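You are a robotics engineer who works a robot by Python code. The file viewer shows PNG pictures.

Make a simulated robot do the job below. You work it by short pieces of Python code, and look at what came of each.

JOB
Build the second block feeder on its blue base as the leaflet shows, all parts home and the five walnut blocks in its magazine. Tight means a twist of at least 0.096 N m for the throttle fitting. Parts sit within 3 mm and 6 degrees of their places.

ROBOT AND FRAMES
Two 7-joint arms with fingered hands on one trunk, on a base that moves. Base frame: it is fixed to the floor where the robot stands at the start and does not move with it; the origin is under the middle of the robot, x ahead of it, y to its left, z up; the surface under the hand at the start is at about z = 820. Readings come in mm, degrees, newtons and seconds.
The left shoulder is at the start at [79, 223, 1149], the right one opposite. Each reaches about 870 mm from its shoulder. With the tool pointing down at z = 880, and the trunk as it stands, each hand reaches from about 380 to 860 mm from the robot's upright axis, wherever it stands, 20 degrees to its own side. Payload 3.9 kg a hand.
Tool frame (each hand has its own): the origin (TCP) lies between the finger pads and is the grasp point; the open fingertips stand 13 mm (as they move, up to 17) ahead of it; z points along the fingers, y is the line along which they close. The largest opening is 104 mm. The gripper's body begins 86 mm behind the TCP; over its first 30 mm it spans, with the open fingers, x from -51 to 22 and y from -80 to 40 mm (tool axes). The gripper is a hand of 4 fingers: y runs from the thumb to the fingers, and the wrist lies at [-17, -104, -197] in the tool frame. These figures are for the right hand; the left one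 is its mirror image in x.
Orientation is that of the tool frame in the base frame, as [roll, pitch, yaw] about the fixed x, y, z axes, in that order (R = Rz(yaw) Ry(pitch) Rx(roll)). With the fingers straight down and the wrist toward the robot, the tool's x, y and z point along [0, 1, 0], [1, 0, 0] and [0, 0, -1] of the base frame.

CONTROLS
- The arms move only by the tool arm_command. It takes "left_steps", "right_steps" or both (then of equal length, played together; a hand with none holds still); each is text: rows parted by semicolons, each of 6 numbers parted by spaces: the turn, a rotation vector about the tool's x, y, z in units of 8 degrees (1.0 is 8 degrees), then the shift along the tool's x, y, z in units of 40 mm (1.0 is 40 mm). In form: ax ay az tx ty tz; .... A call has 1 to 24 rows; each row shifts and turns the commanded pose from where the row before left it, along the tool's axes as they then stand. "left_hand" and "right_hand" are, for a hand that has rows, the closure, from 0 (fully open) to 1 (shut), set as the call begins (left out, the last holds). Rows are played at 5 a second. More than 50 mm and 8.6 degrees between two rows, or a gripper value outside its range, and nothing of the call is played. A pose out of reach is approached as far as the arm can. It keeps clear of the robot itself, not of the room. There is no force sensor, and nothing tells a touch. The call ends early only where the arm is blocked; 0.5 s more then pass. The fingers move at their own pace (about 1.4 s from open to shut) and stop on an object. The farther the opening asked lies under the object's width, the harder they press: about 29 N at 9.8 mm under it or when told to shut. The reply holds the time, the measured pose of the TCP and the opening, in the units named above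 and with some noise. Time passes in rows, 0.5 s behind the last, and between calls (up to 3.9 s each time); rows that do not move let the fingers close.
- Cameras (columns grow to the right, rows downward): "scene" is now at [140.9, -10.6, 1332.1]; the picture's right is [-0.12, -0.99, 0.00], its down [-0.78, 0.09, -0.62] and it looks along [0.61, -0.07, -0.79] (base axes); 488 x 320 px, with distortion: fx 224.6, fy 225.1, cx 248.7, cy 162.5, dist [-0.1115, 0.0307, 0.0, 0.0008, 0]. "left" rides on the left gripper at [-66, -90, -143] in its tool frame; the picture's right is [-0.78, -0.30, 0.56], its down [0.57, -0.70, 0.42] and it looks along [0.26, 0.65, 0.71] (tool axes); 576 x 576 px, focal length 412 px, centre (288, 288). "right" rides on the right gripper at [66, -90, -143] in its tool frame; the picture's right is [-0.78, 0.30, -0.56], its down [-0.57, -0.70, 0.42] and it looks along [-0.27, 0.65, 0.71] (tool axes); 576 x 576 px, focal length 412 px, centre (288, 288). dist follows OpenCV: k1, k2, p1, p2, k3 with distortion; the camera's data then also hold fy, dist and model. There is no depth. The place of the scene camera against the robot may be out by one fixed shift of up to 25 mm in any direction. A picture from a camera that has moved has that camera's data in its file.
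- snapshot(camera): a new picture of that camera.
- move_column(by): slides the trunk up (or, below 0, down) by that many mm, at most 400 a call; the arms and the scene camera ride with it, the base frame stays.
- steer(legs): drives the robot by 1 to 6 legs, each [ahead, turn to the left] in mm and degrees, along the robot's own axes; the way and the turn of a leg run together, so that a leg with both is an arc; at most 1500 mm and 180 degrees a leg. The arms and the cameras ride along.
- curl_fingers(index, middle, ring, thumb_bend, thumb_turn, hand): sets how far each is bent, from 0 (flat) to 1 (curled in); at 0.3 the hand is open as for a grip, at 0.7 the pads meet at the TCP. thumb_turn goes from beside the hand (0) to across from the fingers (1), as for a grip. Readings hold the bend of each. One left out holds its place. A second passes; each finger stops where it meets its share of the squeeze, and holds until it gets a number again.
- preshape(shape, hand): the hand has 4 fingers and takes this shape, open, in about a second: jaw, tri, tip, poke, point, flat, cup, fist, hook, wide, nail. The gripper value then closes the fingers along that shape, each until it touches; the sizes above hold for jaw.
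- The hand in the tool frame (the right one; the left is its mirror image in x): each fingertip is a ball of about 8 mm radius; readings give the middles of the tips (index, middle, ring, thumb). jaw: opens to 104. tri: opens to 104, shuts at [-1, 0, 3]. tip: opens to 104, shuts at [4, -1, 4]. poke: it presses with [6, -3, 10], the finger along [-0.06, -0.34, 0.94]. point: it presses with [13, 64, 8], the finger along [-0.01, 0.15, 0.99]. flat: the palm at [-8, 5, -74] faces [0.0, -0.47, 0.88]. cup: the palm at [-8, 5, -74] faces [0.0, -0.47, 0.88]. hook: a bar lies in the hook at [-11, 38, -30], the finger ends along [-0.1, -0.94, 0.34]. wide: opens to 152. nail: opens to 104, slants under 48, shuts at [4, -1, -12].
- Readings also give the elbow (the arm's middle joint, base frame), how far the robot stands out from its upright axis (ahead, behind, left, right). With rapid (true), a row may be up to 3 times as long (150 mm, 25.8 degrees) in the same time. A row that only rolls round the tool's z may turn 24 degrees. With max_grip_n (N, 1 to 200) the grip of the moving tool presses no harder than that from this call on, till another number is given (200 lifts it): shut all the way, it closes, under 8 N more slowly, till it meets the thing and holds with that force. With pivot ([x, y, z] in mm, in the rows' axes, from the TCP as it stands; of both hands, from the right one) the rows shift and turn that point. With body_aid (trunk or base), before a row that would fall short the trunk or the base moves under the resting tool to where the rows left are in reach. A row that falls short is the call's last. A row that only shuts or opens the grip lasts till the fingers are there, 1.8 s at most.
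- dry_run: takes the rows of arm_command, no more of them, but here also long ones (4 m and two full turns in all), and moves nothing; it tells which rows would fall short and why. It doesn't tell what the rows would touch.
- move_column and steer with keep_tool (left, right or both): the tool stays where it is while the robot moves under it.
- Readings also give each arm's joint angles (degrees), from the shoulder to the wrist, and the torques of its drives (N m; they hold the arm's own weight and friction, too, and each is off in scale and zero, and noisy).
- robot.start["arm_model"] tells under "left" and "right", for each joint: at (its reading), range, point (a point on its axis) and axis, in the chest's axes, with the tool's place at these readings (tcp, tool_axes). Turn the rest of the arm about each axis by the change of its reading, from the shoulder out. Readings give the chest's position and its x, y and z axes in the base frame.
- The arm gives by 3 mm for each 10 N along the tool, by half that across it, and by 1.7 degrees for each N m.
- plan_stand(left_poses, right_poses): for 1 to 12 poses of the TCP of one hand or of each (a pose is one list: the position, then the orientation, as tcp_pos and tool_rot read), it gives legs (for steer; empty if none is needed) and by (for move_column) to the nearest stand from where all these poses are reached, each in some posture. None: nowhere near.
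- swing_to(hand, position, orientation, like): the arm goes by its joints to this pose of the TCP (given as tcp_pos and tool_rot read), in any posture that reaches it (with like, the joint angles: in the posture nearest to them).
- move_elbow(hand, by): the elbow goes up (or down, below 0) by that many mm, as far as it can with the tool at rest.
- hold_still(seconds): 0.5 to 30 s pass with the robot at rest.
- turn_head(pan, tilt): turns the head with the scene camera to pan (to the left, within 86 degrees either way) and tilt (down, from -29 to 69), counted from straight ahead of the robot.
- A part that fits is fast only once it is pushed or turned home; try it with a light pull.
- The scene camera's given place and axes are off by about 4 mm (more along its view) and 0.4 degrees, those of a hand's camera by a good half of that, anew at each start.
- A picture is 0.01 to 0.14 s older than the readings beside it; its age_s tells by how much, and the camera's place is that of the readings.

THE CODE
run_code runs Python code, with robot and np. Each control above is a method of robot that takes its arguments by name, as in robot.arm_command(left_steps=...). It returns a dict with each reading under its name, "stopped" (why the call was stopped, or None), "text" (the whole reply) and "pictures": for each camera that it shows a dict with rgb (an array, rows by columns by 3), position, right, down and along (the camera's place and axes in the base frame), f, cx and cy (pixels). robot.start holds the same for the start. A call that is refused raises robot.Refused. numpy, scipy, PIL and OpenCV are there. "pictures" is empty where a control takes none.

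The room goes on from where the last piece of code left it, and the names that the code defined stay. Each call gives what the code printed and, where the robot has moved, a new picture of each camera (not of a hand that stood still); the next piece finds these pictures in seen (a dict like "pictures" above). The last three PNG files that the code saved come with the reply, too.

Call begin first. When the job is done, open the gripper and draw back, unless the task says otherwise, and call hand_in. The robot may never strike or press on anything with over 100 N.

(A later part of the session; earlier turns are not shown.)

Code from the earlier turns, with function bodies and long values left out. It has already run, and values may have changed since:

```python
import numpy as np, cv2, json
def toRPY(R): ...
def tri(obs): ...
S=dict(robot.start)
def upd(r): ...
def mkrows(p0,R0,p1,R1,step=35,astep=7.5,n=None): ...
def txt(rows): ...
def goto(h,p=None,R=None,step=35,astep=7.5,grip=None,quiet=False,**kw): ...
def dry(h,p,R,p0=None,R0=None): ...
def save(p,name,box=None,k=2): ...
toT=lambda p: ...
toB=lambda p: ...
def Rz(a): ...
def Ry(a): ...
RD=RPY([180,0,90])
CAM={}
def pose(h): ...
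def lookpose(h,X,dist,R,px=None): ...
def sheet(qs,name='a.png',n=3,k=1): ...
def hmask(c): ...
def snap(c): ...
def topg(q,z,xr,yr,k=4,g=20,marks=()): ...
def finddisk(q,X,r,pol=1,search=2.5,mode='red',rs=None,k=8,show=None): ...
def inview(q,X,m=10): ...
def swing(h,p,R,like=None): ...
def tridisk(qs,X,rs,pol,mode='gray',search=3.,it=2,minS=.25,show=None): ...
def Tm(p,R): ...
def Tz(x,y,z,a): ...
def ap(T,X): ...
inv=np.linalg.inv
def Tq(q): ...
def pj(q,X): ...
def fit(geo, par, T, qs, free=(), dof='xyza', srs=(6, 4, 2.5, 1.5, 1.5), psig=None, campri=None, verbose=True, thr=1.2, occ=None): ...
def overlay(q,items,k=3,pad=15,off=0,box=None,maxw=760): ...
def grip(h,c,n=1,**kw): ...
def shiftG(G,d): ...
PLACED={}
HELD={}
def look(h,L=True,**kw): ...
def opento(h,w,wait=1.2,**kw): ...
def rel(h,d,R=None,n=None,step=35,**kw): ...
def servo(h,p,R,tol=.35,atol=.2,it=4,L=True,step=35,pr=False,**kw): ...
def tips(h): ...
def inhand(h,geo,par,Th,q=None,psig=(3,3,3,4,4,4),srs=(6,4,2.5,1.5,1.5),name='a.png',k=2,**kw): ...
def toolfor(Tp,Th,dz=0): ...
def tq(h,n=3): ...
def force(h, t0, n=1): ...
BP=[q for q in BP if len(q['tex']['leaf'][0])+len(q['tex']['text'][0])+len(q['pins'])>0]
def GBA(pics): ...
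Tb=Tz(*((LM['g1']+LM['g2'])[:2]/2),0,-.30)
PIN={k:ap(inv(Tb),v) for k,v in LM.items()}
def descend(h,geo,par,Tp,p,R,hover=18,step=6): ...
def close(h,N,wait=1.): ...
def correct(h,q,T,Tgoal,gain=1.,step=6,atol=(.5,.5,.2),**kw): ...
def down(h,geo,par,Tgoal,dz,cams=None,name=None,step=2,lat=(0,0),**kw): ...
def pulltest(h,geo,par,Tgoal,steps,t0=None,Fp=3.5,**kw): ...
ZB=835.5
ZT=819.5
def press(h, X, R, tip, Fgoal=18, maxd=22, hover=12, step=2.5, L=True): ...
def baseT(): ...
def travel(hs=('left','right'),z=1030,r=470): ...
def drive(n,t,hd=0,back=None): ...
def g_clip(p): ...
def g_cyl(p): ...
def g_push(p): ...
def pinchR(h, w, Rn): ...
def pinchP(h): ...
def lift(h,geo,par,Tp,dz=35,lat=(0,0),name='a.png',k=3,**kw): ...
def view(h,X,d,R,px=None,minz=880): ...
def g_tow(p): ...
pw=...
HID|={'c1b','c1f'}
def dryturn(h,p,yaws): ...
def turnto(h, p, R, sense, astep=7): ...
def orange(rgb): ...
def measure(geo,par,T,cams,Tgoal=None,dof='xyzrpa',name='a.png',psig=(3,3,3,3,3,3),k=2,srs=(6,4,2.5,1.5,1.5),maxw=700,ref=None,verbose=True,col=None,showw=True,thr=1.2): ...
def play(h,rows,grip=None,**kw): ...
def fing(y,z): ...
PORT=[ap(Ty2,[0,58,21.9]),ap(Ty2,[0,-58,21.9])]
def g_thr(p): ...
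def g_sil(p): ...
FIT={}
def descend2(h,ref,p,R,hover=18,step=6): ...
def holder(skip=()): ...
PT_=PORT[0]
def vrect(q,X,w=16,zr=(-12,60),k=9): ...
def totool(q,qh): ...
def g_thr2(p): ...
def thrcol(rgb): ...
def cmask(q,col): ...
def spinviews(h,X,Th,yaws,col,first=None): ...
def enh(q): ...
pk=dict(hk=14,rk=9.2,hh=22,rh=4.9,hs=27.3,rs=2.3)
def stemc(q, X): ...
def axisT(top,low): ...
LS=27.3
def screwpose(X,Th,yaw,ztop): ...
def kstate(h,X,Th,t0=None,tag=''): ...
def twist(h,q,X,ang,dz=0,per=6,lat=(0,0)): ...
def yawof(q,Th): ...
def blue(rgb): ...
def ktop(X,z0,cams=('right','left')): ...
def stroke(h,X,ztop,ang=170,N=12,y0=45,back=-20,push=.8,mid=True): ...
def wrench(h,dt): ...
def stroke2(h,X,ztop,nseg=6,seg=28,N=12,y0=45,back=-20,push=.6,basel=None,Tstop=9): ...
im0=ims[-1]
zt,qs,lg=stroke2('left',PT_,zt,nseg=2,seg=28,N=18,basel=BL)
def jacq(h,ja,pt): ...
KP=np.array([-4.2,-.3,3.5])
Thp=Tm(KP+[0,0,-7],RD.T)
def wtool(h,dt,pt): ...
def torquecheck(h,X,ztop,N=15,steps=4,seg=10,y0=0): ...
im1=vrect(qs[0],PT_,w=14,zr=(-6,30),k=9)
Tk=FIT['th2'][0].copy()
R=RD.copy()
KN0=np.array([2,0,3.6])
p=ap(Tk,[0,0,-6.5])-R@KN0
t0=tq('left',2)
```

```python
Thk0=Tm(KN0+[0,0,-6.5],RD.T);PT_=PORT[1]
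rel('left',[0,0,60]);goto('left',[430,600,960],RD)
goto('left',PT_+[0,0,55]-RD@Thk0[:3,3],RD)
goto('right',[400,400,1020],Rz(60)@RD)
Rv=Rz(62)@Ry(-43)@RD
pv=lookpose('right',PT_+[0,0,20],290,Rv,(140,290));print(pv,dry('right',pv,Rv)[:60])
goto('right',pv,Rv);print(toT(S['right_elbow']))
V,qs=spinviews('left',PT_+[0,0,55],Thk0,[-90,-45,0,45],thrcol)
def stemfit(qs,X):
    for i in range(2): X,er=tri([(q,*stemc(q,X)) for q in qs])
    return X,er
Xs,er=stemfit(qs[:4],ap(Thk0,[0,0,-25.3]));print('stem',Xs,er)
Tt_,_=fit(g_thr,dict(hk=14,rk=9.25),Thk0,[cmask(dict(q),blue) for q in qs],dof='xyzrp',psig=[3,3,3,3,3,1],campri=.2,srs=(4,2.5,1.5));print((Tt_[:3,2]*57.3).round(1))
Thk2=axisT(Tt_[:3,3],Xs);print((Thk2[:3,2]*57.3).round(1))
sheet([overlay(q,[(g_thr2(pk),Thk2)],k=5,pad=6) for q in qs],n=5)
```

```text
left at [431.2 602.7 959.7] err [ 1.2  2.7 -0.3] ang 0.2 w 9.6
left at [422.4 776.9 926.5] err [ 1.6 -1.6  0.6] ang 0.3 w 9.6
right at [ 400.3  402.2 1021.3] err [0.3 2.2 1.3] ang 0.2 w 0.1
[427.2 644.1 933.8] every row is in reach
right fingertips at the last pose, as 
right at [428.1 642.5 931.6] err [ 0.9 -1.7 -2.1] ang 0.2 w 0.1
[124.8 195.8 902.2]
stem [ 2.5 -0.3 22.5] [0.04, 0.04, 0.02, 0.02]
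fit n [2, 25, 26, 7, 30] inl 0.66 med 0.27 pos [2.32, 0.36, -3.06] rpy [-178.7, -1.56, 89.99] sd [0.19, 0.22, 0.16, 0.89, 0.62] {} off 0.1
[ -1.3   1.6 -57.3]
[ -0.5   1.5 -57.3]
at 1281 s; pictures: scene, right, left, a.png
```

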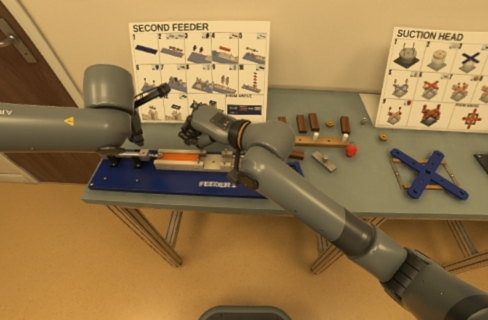

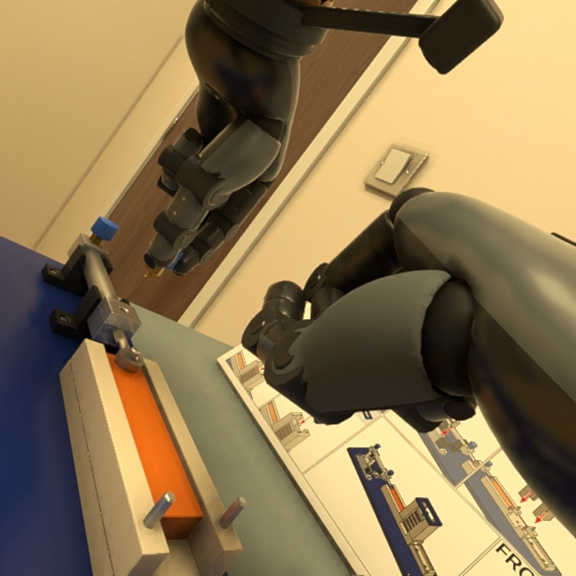

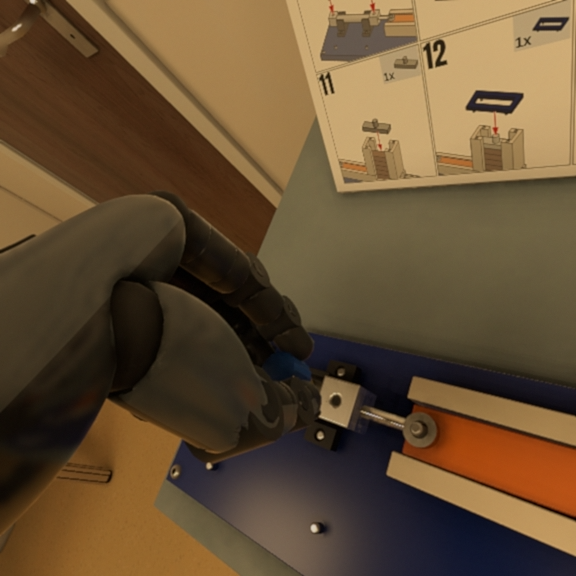

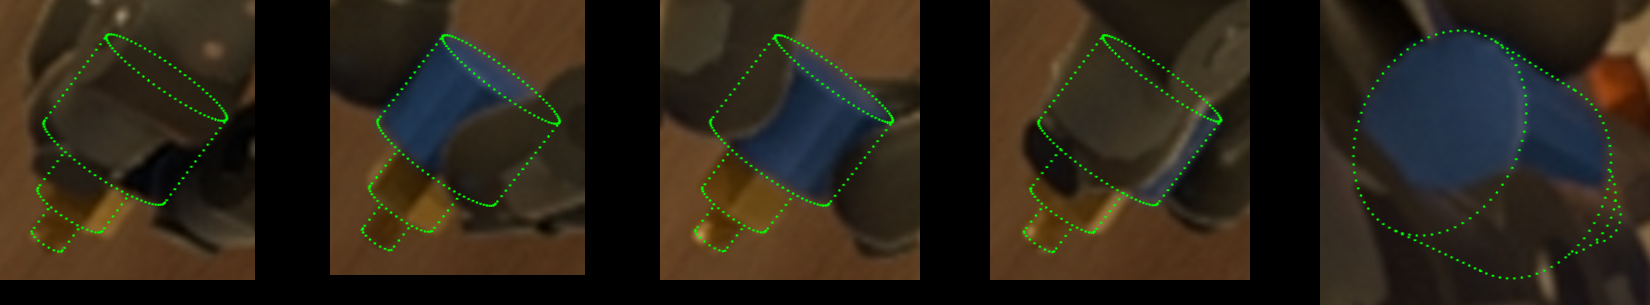

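```python
print(PT_,[ (finddisk(b,PT_,2.9,-1,1.5,'gray') or {'X':0})['X'] for a,b in V])
p,R=screwpose(PT_,Thk2,45,LS+12);goto('left',p,R,step=10,quiet=True)
p,R=screwpose(PT_,Thk2,45,LS+2.5);ql=servo('left',p,R,tol=.3,atol=.5,it=5,step=6)
t0=tq('left',3)
for i in range(6):
    rel('left',[0,0,-1.5]);q,e=kstate('left',PT_,Thk2,t0)
    if force('left',t0,2)[2]<-2.5: break
ims=[vrect(look('right'),PT_,w=16,zr=(-8,34),k=8)]
if e[2]<4.6:
    for i in range(4):
        twist('left',q,PT_+[*e[:2],0],-43,lat=-.6*e[:2]);q,e=kstate('left',PT_,Thk2,None,'turn')
        if i==0: ims.append(vrect(look('right'),PT_,w=16,zr=(-8,34),k=8))
    opento('left',34)
    q=look('left');twist('left',q,PT_,107,per=7.5,dz=2);e,qs=ktop(PT_,25.2);print(e.round(2));zt=e[2];ims.append(vrect(qs[0],PT_,w=16,zr=(-8,34),k=8))
sheet(ims,n=3)
```

```text
[420.7 780.5 873.8] [array([420.4, 780.9, 873.8]), array([420.2, 780.7, 873.8]), array([420.3, 780.2, 873.8]), array([420.7, 780.3, 873.8])]
 servo end 5 [421.8, 778.4, 899.8] [-0.4, -0.29, -0.79] [0.32, 0.11, 0.03]
 hex seat off [-0.2, -0.0, 5.9] F [ 0.8  0.  -0.7] tq567 [-1.23, -0.42, 0.01]
 hex seat off [-0.1, 0.1, 4.8] F [ 0.3 -0.3 -0.5] tq567 [-1.19, -0.42, 0.03]
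 hex seat off [0.1, -0.2, 3.6] F [ 0.4  1.9 -2.2] tq567 [-0.86, -0.77, -0.01]
 hex seat off [0.2, 0.0, 3.3] F [ 0.3  2.3 -4.1] tq567 [-0.61, -0.78, -0.03]
turn hex seat off [-0.0, -0.0, 2.9] F  tq567 [-0.57, -0.39, -0.09]
turn hex seat off [-0.6, 0.1, 2.9] F  tq567 [-0.77, -0.05, -0.02]
turn hex seat off [-0.7, 0.7, 2.8] F  tq567 [-0.59, 0.4, -0.06]
turn hex seat off [-0.3, 0.7, 2.6] F  tq567 [-0.12, 0.24, -0.03]
[ 0.   0.1 24.9]
at 1309 s; pictures: scene, left, a.png
```

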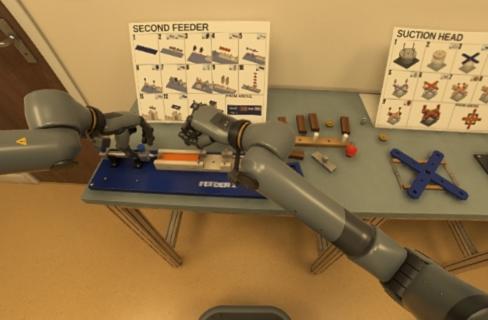

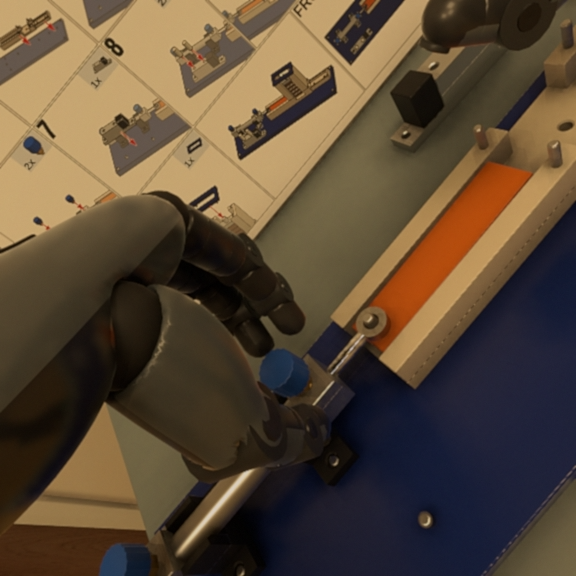

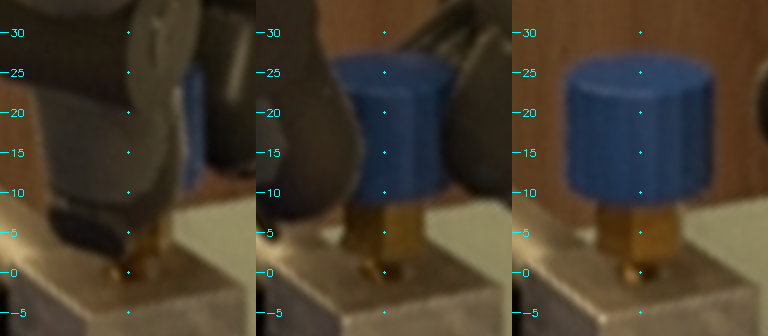

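```python
ims=[]
for i in range(5):
    zt,qs=stroke('left',PT_,zt)
    if zt<23.2:break
zt,qs,BL2=stroke2('left',PT_,zt);ims.append(vrect(qs[0],PT_,w=12,zr=(-6,28),k=8))
for i in range(3):
    z0=zt;zt,qs,lg=stroke2('left',PT_,zt,basel=BL2);ims.append(vrect(qs[0],PT_,w=12,zr=(-6,28),k=8))
    if z0-zt<.17 or abs(lg[-1][6]-BL2[-1][6])>.12:break
sheet(ims,n=4)
```

```text
top [0.07, 0.12, 24.51] w 11.1 11.8 [([0.0, 0.3, -0.9], -0.03), ([0.3, 0.3, -0.3], 0.0)]
top [-0.1, 0.07, 24.12] w 11.0 12.5 [([-0.0, -1.3, -0.5], -0.01), ([-1.3, -1.2, -0.3], -0.07)]
top [-0.08, 0.13, 23.81] w 10.6 11.8 [([0.0, -0.9, -0.6], -0.14), ([-1.0, -0.1, -0.6], -0.06)]
top [-0.17, -0.08, 23.48] w 11.3 10.5 [([-0.5, -1.3, -0.7], -0.05), ([-1.9, -1.1, -0.7], 0.0)]
top [0.22, 0.43, 23.01] w 13.3 12.3 [([-0.7, -0.2, -0.1], 0.02), ([-1.2, 1.0, -0.1], -0.06)]
top 22.69 t7 [0.01, 0.09, 0.14, 0.12, 0.14, 0.13] Tz [] w 14.1
top 22.35 t7 [0.03, 0.01, 0.06, -0.03, -0.07, -0.04] Tz [0.04, 0.04, 0.03, 0.08, 0.1, 0.15] w 10.7
at 1463 s; pictures: scene, left, a.png
```

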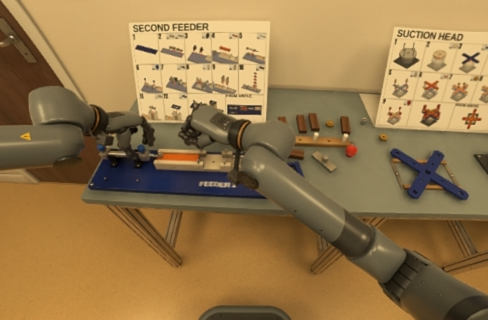

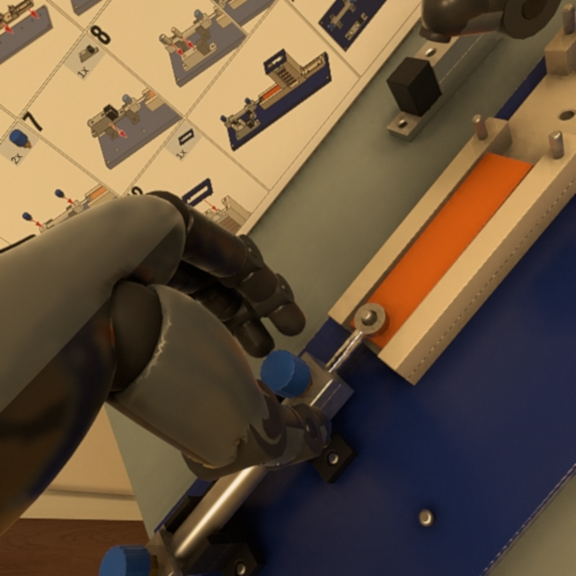

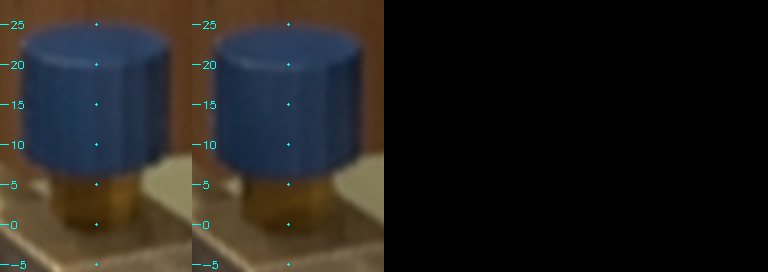

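```python
ims=[vrect(qs[0],PT_,w=12,zr=(-4,28),k=10)]
for i in range(2):
    zt,qs,lg=stroke2('left',PT_,zt,nseg=3,seg=28,N=12);ims.append(vrect(qs[0],PT_,w=12,zr=(-4,28),k=10))
def gain(im,g=1.8): return (255*(im/255.)**(1/g)).astype(np.uint8)
sheet([gain(i,1.5) for i in ims],n=3)
```

```text
top 22.13 t7 [0.08, 0.05, 0.06] Tz [] w 11.1
top 22.09 t7 [0.02, -0.11, -0.2] Tz [] w 10.9
at 1500 s; pictures: scene, a.png
```

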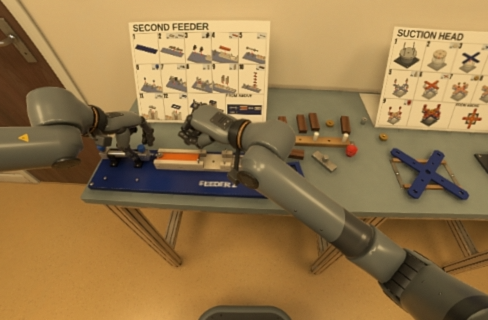

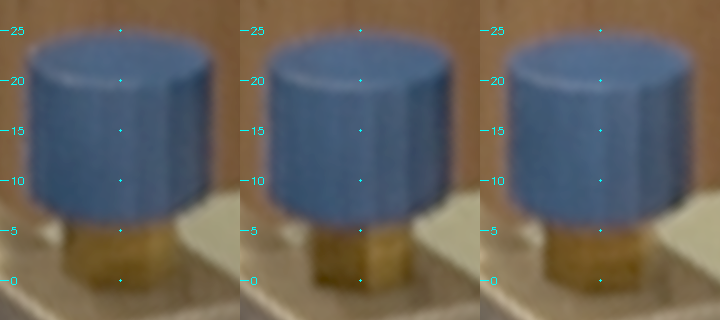

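```python
ims=[ims[-1]]
zt,qs,lg=stroke2('left',PT_,zt,nseg=2,seg=25,N=17);ims.append(vrect(qs[0],PT_,w=12,zr=(-4,28),k=10))
rel('left',[0,0,35],step=10)
upd(robot.preshape(shape='tip',hand='left'));opento('left',36,wait=1.5)
torquecheck('left',PT_,22.1,N=18,steps=3)
rel('left',[0,0,35],step=10);ims.append(vrect(look('right'),PT_,w=12,zr=(-4,28),k=10))
sheet([gain(i,1.5) for i in ims],n=3)
```

```text
top 22.07 t7 [0.01, -0.29] Tz [] w 9.2
 servo end 3 [420.2, 785.1, 891.8] [-0.29, 0.41, -0.63] [-0.26, 0.01, -0.06]
 servo end 3 [420.9, 784.6, 892.4] [0.44, -0.13, 0.04] [-0.1, 0.23, -1.31]
0 F [ 1.7 -2.  -1.8] Tz 0.030 dt7 -0.099 [-7.7, 11.4, 3.8] [0.3, -15.7, 1.6]
10 F [ 2.3 -4.3 -2. ] Tz 0.071 dt7 -0.190 [-7.7, 11.4, 3.8] [-0.9, -16.1, 2.9]
20 F [-0.4 -4.7 -2.3] Tz 0.142 dt7 -0.148 [-7.7, 11.4, 3.8] [3.9, -13.9, 0.9]
30 F [-5.7 -6.5 -1.4] Tz 0.136 dt7 0.011 [-8.4, 12.6, 3.7] [1.1, -14.5, 2.8]
at 1572 s; pictures: scene, left, a.png
```

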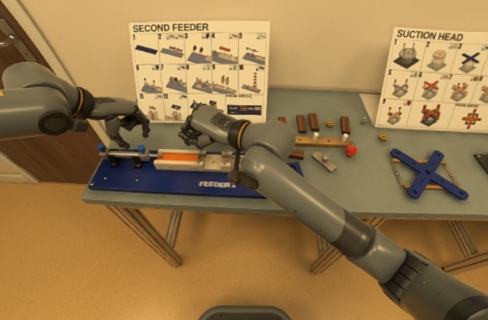

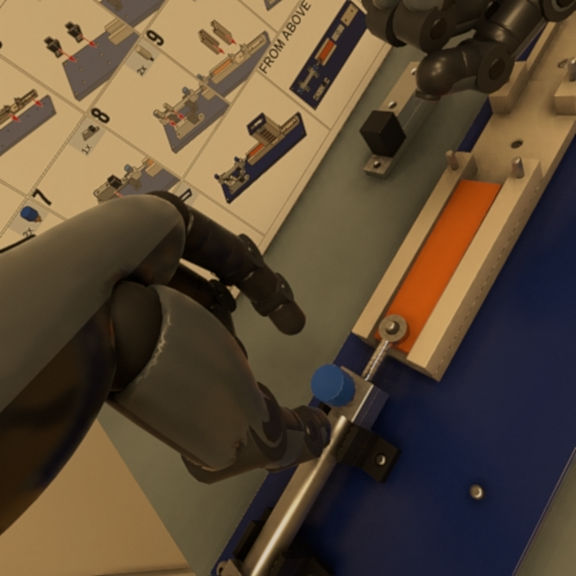

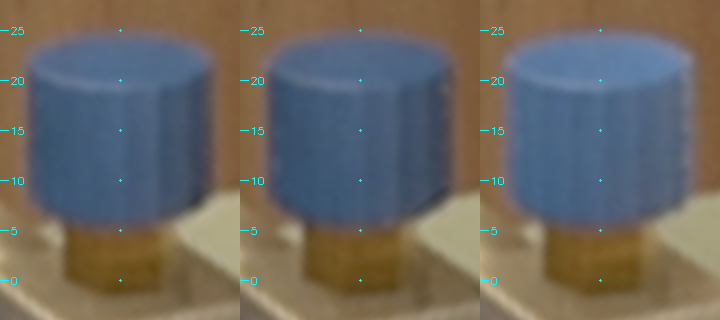

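```python
PLACED['th2']=shiftG(g_thr(dict(hk=14,rk=9.25)),ap(inv(Tb),PT_+[-.1,0,22.1]))
goto('left',[420,800,990],RD)
rel('right',[0,-40,60]);goto('right',[400,350,1020],Rz(30)@RD)
def g_val(p):
    w=p['w']/2
    return dict(box=[(-w,w,-p['L']/2,p['L']/2,0,p['f']),(-w,w,p['y1'],p['y2'],p['f']-1,p['h']),(-p['wc']/2,p['wc']/2,p['y0'],p['y1']+.01,p['f']-1,p['hc'])],
                circ=[(0,46,p['f'],p['r']),(0,-46,p['f'],p['r']),(0,p['pa'],p['h'],p['rp']),(0,p['pb'],p['h'],p['rp'])])
pv_=dict(w=22,L=106,f=7,y1=-17,y2=38,h=28,wc=20,y0=-37,hc=34,r=3.2,pa=28,pb=-5.3,rp=3)
QV=[q for q in BP if inview(q,[545,570,835],40) and hmask(q['cam'])[tuple(pj(q,np.array([[545,570,835.]]))[0][::-1].astype(int))] and np.linalg.norm(q['position']-[545,570,835])<330]
for q in QV: q['mask']=hmask(q['cam'])
print(len(QV))
a=tridisk(QV,[521.5,521.5,827],[3.],-1,search=7)[0];b=tridisk(QV,[524,613,827],[3.],-1,search=7)[0];print(a,b)
save(np.vstack([topg(q,827,(490,570),(500,640),4,10) for q in QV[:2]]),'a.png',k=1)
```

```text
left at [421.3 800.6 991.3] err [1.3 0.6 1.3] ang 0.4 w 36.7
right at [ 399.4  350.3 1019.9] err [-0.6  0.3 -0.1] ang 0.6 w 0.1
11
[521.  517.  826.8] [526.8 609.5 826.9]
at 1576 s; pictures: scene, right, left, a.png
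```

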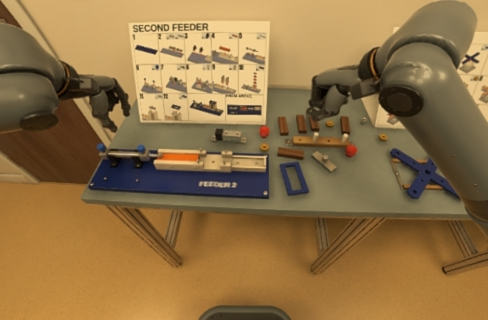

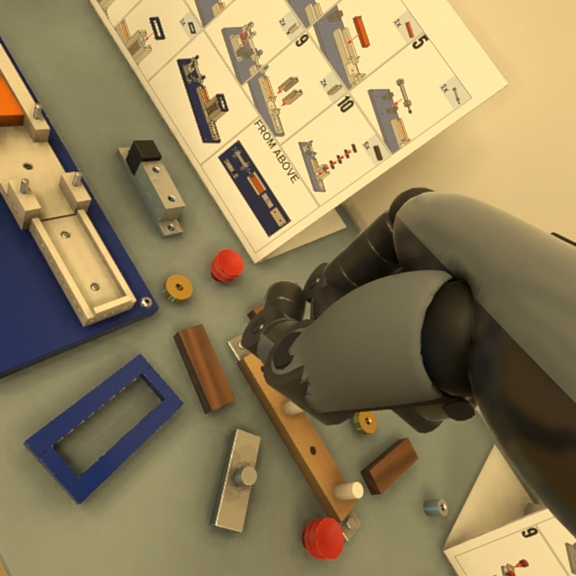

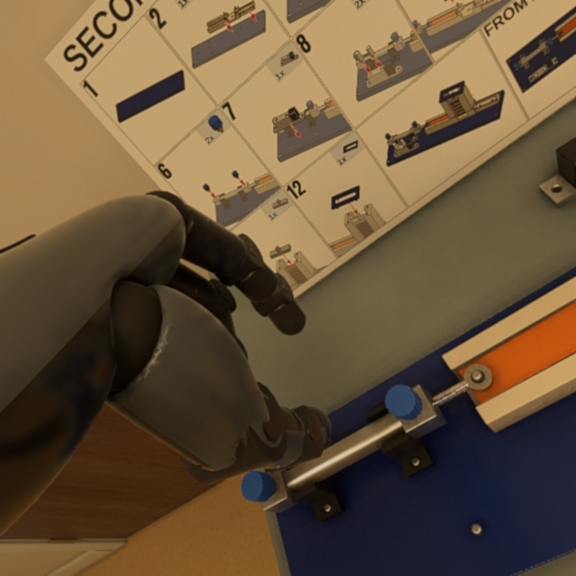

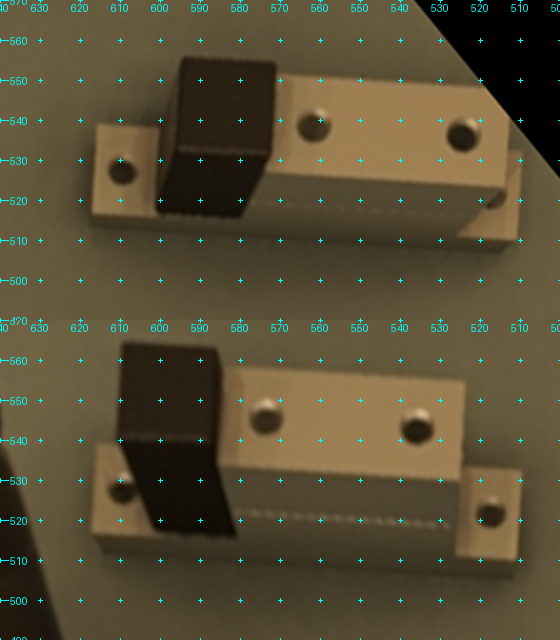

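```python
pv_.update(h=29,hc=35,wc=21,y0=-38,y1=-17)
Tv,pv_=fit(g_val,pv_,Tz(523.9,563.3,ZT,176.4),QV,free=list(pv_),dof='xya',campri=.15,srs=(5,4,2.5,1.5,1.5))
upd(robot.preshape(shape='tri',hand='left'));opento('left',38,wait=1.5)
R=Rz(-3.6)@RD;TRI=np.array([1,-.4,3.6])
p=ap(Tv,[0,6,19])-R@TRI
goto('left',p+[0,0,120],R);goto('left',p+[0,0,40],R,step=20)
q=look('left');T1,_=fit(g_val,pv_,Tv,[q],dof='xya')
sheet([overlay(QV[1],[(g_val(pv_),Tv)],k=3),overlay(q,[(g_val(pv_),T1)],k=3)],n=2)
```

```text
fit n [248, 255, 177, 247, 252, 250, 252, 250, 157, 256, 185] inl 0.88 med 0.12 pos [524.2, 563.3, 819.5] rpy [0.0, 0.0, 176.33] sd [0.06, 0.05, 0.03] {'w': 22.37, 'L': 106.31, 'f': 7.87, 'y1': -16.42, 'y2': 38.06, 'h': 31.89, 'wc': 21.03, 'y0': -37.75, 'hc': 36.93, 'r': 3.41, 'pa': 28.06, 'pb': -5.96, 'rp': 3.59} off 0.1
left at [522.4 554.4 960.4] err [-1.8 -1.9 -1.7] ang 0.2 w 38.6
left at [524.6 556.8 882.4] err [0.4 0.5 0.3] ang 0.4 w 38.6
fit n [127] inl 0.81 med 0.17 pos [524.04, 563.39, 819.5] rpy [0.0, 0.0, 176.37] sd [0.08, 0.07, 0.14] {}
at 1584 s; pictures: scene, left, a.png
```

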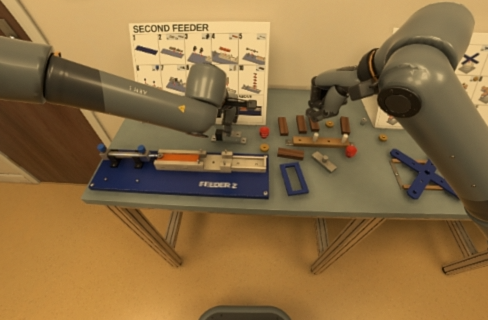

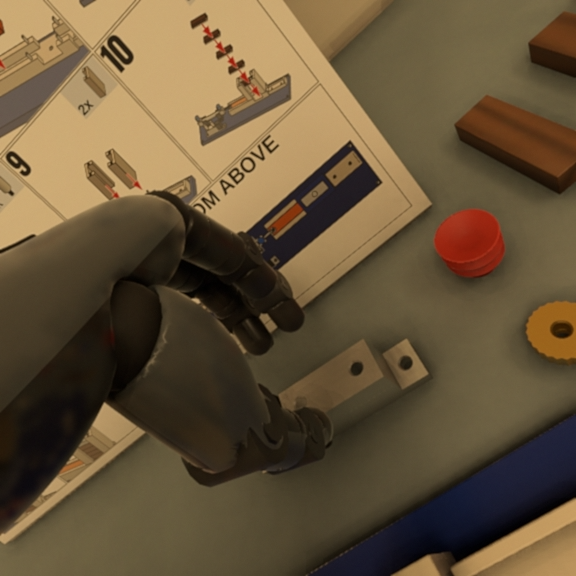

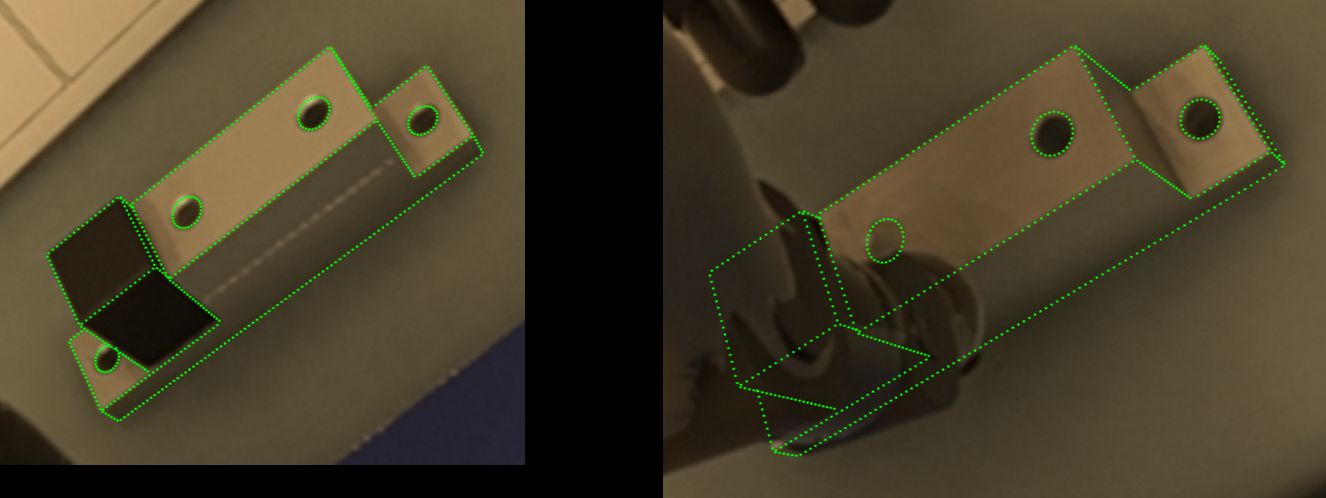

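```python
import inspect
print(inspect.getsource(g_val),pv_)
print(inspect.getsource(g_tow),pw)
print({k:np.round(v,2).tolist() for k,v in PIN.items()})
print(HID, PLACED.keys())
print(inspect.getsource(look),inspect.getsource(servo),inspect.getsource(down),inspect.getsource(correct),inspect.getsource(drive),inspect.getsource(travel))
import os,glob
print(os.getcwd(),sorted(glob.glob('*.png'))[:100])
q=snap('left');save(overlay(q,[(g_val(pv_),Tv)],k=2,box=(0,0,576,576)),'a.png',k=1)
```

```text
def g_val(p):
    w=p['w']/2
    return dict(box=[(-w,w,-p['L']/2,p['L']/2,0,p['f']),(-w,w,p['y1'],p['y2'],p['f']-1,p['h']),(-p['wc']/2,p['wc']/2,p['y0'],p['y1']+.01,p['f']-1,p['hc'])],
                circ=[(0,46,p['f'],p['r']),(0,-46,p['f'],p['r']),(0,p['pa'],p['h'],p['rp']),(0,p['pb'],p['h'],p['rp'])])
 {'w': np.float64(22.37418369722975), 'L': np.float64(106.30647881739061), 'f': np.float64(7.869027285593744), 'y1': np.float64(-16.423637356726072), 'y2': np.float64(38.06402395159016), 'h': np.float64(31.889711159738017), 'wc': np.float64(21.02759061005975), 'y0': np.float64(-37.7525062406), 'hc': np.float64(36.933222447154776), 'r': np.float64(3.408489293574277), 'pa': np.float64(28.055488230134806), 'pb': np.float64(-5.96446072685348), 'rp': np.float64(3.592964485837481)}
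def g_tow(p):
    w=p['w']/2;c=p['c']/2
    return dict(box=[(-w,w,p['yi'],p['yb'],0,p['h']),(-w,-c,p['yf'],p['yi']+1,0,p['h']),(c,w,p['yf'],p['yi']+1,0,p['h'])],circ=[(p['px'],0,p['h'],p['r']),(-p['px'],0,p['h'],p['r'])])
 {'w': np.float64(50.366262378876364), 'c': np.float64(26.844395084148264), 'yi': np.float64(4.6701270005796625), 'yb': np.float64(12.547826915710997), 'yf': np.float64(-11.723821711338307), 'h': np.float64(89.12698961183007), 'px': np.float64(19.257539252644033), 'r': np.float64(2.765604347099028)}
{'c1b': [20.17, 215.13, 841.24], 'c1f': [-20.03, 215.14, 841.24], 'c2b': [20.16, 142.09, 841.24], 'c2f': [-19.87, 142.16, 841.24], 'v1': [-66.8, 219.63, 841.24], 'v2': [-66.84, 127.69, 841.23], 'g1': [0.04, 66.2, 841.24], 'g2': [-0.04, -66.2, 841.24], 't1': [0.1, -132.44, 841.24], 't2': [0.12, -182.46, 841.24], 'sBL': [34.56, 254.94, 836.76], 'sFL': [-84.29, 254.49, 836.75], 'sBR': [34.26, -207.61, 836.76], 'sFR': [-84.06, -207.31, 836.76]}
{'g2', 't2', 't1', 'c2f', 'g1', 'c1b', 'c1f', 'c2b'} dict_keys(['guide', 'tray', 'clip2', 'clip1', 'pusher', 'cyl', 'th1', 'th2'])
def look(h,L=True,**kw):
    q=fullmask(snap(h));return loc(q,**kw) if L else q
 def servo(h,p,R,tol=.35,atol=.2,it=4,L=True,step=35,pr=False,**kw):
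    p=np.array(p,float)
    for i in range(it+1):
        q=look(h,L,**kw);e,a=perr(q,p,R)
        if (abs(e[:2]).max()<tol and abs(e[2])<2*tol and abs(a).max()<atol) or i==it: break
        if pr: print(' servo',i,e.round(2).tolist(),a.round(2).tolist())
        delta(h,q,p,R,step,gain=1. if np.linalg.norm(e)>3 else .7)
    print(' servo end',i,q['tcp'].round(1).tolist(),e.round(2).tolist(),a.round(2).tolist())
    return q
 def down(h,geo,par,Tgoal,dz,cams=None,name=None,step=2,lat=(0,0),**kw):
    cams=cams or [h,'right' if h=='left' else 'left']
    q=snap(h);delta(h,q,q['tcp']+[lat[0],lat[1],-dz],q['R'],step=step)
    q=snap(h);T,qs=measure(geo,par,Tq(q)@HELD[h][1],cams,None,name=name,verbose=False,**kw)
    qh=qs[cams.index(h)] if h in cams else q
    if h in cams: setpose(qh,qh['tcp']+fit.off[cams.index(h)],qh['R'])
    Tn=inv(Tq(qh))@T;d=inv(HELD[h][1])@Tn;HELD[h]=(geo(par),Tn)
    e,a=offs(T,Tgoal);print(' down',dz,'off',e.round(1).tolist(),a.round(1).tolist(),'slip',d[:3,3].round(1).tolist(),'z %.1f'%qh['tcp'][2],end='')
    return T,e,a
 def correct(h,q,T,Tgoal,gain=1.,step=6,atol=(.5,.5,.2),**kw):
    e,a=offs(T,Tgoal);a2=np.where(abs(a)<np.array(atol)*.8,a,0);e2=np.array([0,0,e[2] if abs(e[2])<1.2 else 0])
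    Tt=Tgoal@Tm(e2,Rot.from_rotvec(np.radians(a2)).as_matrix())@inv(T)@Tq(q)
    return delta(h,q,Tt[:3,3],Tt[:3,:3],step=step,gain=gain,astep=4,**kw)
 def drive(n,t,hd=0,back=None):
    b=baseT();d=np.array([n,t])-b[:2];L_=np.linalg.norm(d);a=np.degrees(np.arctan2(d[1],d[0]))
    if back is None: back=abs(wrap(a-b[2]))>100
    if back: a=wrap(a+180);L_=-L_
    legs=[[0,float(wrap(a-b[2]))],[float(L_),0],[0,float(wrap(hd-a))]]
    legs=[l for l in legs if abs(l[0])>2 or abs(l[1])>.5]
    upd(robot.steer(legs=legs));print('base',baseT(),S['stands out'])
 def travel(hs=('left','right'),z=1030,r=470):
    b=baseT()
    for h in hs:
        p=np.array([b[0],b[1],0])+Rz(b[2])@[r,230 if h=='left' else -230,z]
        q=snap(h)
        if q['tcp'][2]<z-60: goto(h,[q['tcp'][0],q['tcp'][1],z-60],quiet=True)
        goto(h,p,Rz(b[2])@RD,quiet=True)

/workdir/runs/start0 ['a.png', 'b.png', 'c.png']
at 1584 s; pictures: a.png
```

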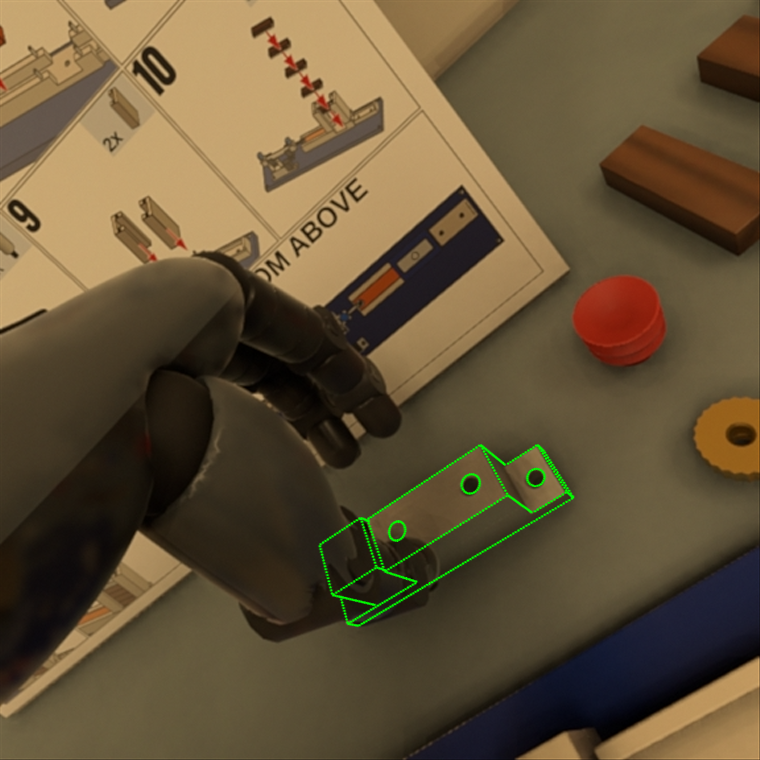

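```python
R=Rz(-3.6)@RD;TRI=np.array([1,-.4,3.6]);p=ap(Tv,[0,6,19])-R@TRI
print(p)
q=descend('left',g_val,pv_,Tv,p,R)
close('left',29)
Th=lift('left',g_val,pv_,Tv,dz=40)
```

```text
[524.2 556.3 842.1]
 servo end 2 [524.2, 556.7, 860.8] [0.03, 0.42, 0.67] [0.03, -0.02, 0.11]
 at [ 0.2 -0.8 -0.1] F [-0.5  0.6  0.7]
left w 14.5 [[-8.3, 14.5, 3.7], [10.5, 13.2, 3.3], [30.2, -4.9, -64.4], [-0.9, -18.1, 1.8]] [0.65, 0.66, 1.0, 0.62, 1.0]
 moved by grip [ 0.9 -0.4 -0.2] [ 0.2 -0.6  0.1]
fit n [78] inl 0.82 med 0.11 pos [522.34, 563.79, 857.78] rpy [0.9, -0.84, 176.46] sd [0.5, 0.14, 0.83, 0.36, 0.28, 0.31] {} 
 in hand [7.91, -1.63, 23.45] change [-0.35, 0.09, -0.65] [0.68, -0.22, 0.02]
left w 14.4 [[-8.3, 14.5, 3.7], [11.4, 14.3, 3.7], [30.2, -4.9, -64.4], [-0.9, -18.1, 1.8]] [0.65, 0.65, 1.0, 0.62, 1.0]
at 1592 s; pictures: scene, left, a.png
```

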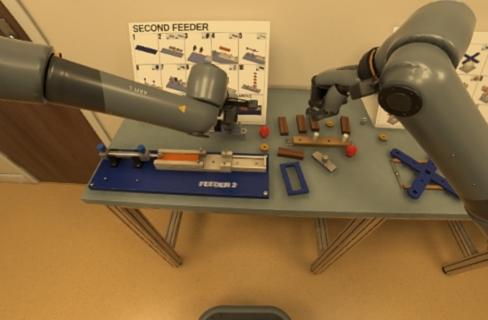

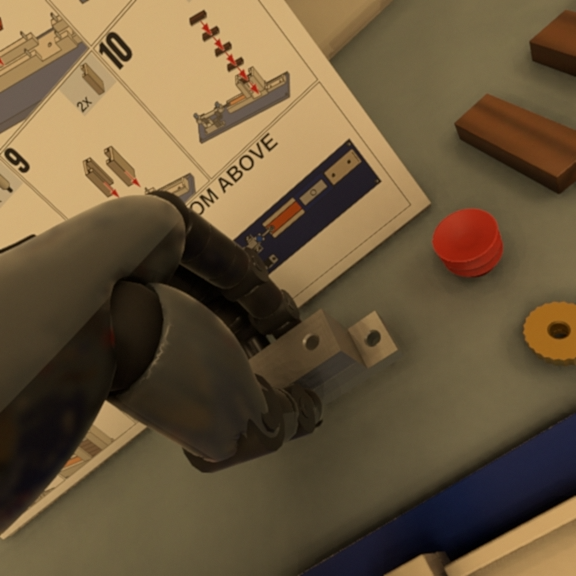

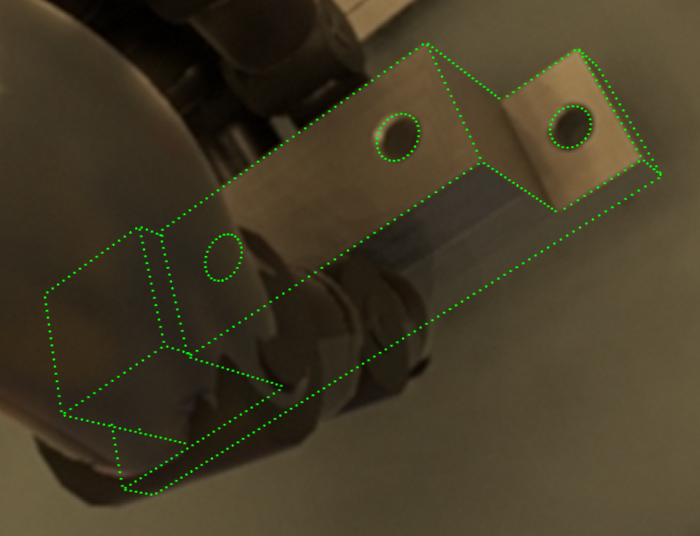

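```python
for k in ['clip1','clip2','cyl','th1','th2']:
    G=PLACED[k];print(k,{a:np.round(np.array(b,dtype=float),1).tolist() if a!='cyl' else b for a,b in G.items()})
Tgv=Tb@Tz(-66.82,173.66,ZB,0)
pg_,Rg_=toolfor(Tgv,HELD['left'][1]);print(pg_,toRPY(Rg_@RD.T))
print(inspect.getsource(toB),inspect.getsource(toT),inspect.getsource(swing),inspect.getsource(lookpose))
print(S['left_joint angles'],S['right_joint angles'],S.keys())
```

```text
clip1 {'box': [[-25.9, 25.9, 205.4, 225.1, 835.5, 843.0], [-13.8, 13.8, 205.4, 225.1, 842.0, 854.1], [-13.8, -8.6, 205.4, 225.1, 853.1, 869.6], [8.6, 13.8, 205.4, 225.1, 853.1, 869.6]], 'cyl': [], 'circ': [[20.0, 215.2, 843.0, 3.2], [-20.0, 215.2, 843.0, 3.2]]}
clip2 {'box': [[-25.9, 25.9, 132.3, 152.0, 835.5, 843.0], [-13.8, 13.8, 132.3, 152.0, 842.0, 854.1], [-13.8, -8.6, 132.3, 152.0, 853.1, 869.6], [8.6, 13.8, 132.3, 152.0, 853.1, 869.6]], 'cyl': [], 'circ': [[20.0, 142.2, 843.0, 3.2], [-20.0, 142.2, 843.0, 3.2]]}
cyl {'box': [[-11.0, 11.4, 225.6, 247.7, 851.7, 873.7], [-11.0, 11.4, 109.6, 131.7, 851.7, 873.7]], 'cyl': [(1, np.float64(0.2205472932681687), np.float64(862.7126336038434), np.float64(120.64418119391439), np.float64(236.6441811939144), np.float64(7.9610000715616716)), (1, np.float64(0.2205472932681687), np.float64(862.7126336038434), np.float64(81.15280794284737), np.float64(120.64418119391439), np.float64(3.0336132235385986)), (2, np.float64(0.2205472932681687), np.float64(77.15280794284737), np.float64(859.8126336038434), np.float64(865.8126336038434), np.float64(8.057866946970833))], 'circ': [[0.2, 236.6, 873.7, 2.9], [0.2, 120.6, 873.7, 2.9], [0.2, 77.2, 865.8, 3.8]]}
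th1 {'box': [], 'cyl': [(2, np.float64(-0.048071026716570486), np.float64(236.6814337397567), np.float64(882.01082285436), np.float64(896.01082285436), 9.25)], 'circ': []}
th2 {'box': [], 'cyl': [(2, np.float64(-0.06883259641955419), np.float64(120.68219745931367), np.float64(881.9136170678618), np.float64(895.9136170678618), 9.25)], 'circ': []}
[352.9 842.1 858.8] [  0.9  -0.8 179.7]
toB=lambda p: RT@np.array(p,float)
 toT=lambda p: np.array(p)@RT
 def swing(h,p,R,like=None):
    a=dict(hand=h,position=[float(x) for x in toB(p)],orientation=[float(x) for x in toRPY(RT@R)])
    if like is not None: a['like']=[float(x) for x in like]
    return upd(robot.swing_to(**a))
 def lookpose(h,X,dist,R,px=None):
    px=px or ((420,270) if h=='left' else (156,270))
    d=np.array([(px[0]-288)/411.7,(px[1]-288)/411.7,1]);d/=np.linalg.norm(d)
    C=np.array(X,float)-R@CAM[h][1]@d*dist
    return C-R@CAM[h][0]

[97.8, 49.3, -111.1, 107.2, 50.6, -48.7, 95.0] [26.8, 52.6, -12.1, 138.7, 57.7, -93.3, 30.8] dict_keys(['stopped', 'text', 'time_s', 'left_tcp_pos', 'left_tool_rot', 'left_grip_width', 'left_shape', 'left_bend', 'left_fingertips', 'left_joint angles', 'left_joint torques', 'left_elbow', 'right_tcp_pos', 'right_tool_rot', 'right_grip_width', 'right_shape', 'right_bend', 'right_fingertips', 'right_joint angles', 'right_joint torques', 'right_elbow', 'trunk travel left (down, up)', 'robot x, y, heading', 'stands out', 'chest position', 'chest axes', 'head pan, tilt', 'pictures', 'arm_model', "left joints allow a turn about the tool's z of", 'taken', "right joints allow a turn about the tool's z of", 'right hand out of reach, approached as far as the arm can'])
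at 1592 s; pictures: none, as the robot has not moved
```

```python
goto('left',[505,563,960],quiet=True)
travel(z=1030)
drive(-180,810)
print(pose('left')[0],pose('right')[0])
def dryturn(h,p,R,sense):
    p0,R0=pose(h);p=np.array(p,float)
    D=R@R0.T;a=np.degrees(np.arctan2(D[1,0]-D[0,1],D[0,0]+D[1,1]))
    if abs(a)>20 and np.sign(a)!=sense: a+=360*sense
    Rm=Rz(a/2)@R0;pm=(p0+p)/2
    rows=mkrows(p0,R0,pm,Rm,60,15)+mkrows(pm,Rm,p,R,60,15)
    return robot.dry_run(**{h+'_steps':txt(rows)})['text']
print(dryturn('left',pg_+[0,0,120],Rg_,-1));print(dryturn('left',pg_,Rg_,-1))
Th=inhand('left',g_val,pv_,HELD['left'][1],name=None)
```

```text
base [-178.   819.6   -2. ] [526.0, 238.0, 535.0, 533.0]
[ 301.3 1033.2 1029.9] [ 284.7  571.8 1030.1]
every row is in reach
left fingertips at the last pose, as now bent (base frame): [[620.0, 674.0, 976.0], [614.0, 656.0, 977.0], [625.0, 632.0, 1044.0], [647.0, 655.0, 977.0]]
every row is in reach
left fingertips at the last pose, as now bent (base frame): [[620.0, 674.0, 856.0], [614.0, 656.0, 857.0], [625.0, 632.0, 924.0], [647.0, 655.0, 857.0]]
fit n [82] inl 0.90 med 0.15 pos [299.51, 1040.7, 1005.92] rpy [1.57, -1.94, -179.84] sd [0.51, 0.12, 0.85, 0.35, 0.37, 0.31] {} 
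 in hand [7.46, -1.99, 23.95] change [0.36, 0.44, -0.52] [0.73, -1.0, 2.36]
at 1607 s; pictures: scene, right, left
```

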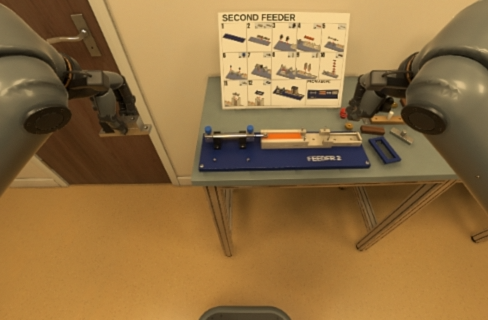

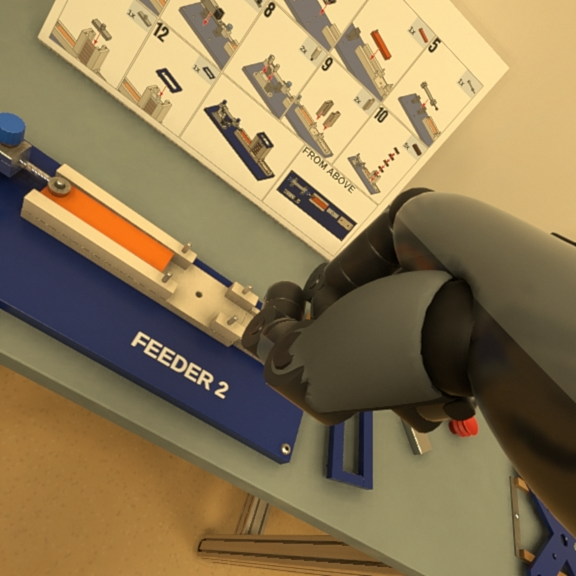

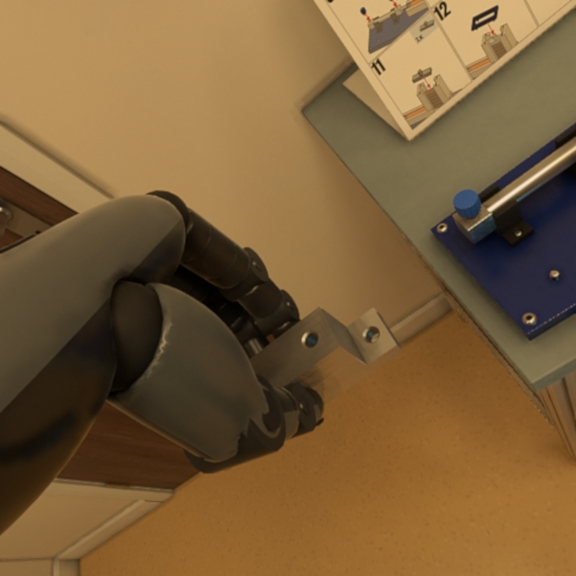

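```python
pg_,Rg_=toolfor(Tgv,HELD['left'][1])
goto('left',[365,850,1000],quiet=True)
turnto('left',pg_+[0,0,110],Rg_,-1)
X=np.array([354,825,850.])
for yaw,pit,d in [(75,-20,300),(62,-20,300),(62,-43,290),(90,-25,300)]:
    R=Rz(yaw)@Ry(pit)@RD;p=lookpose('right',X,d,R,(150,290));print(yaw,pit,p.round(),(p+R@CAM['right'][0]).round(),dry('right',p,R)[:60])
Th=inhand('left',g_val,pv_,HELD['left'][1],name='a.png')
```

```text
left turned -180 [1.4 1.6 0.9] [0.2 0.2 0.2] [85.3, 31.2, -66.1, 69.4, 122.8, -115.2, -116.6]
75 -20 [390. 709. 936.] [ 291.  600. 1038.] every row is in reach
right fingertips at the last pose, as 
62 -20 [363. 704. 936.] [ 242.  620. 1038.] every row is in reach
right fingertips at the last pose, as 
62 -43 [355. 690. 887.] [221. 580. 929.] every row is in reach
right fingertips at the last pose, as 
90 -25 [418. 715. 927.] [ 352.  576. 1017.] every row is in reach
right fingertips at the last pose, as 
fit n [90] inl 0.83 med 0.17 pos [356.04, 835.75, 948.44] rpy [0.35, 0.76, -1.15] sd [0.54, 0.14, 0.96, 0.37, 0.31, 0.32] {} 
 in hand [7.23, -2.45, 21.91] change [0.53, 0.27, 2.02] [0.2, 0.55, -1.09]
at 1616 s; pictures: scene, left, a.png
```

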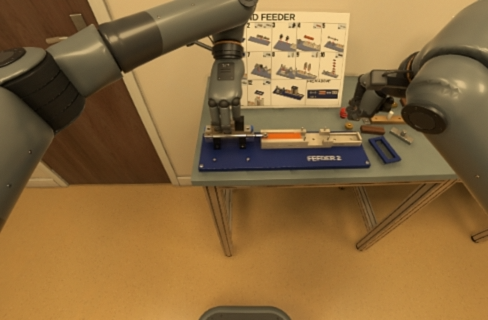

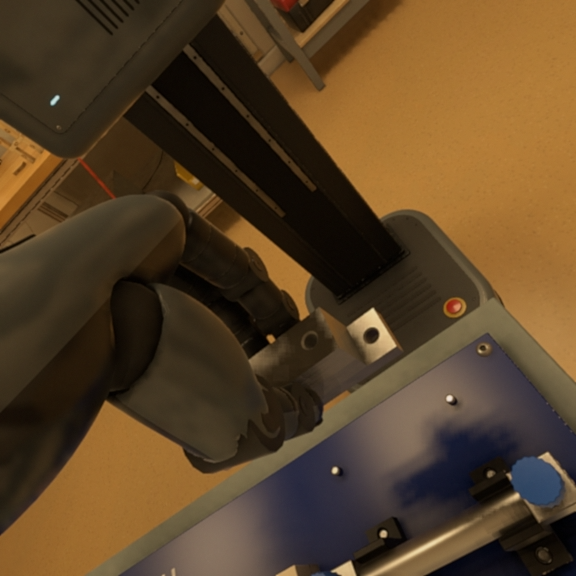

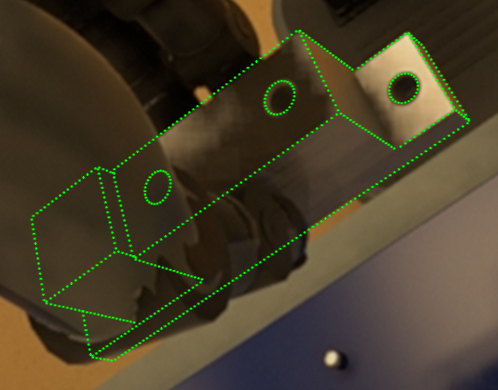

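```python
q=view('right',X,310,Rz(62)@Ry(-20)@RD,(150,290))
pg_,Rg_=toolfor(Tgv,HELD['left'][1])
goto('left',pg_+[0,0,40],Rg_,step=12)
T,qs=measure(g_val,pv_,Tq(snap('left'))@HELD['left'][1],['left','right'],Tgv,name='a.png',k=3)
```

```text
left at [350.9 840.5 895.1] err [-1.5 -1.3 -2.1] ang 0.4 w 14.3
fit n [100, 172] inl 0.74 med 0.27 pos [351.79, 832.2, 872.43] rpy [-1.41, 1.71, 3.53] sd [0.18, 0.2, 0.21, 0.17, 0.16, 0.14] {} off 0.1
 off goal [-2.38, -1.65, 36.93] [-1.47, 1.66, 3.85] cam shifts [[-0.6, -0.3, 0.0], [-0.5, -0.6, -0.3]]
at 1620 s; pictures: scene, right, left, a.png
```

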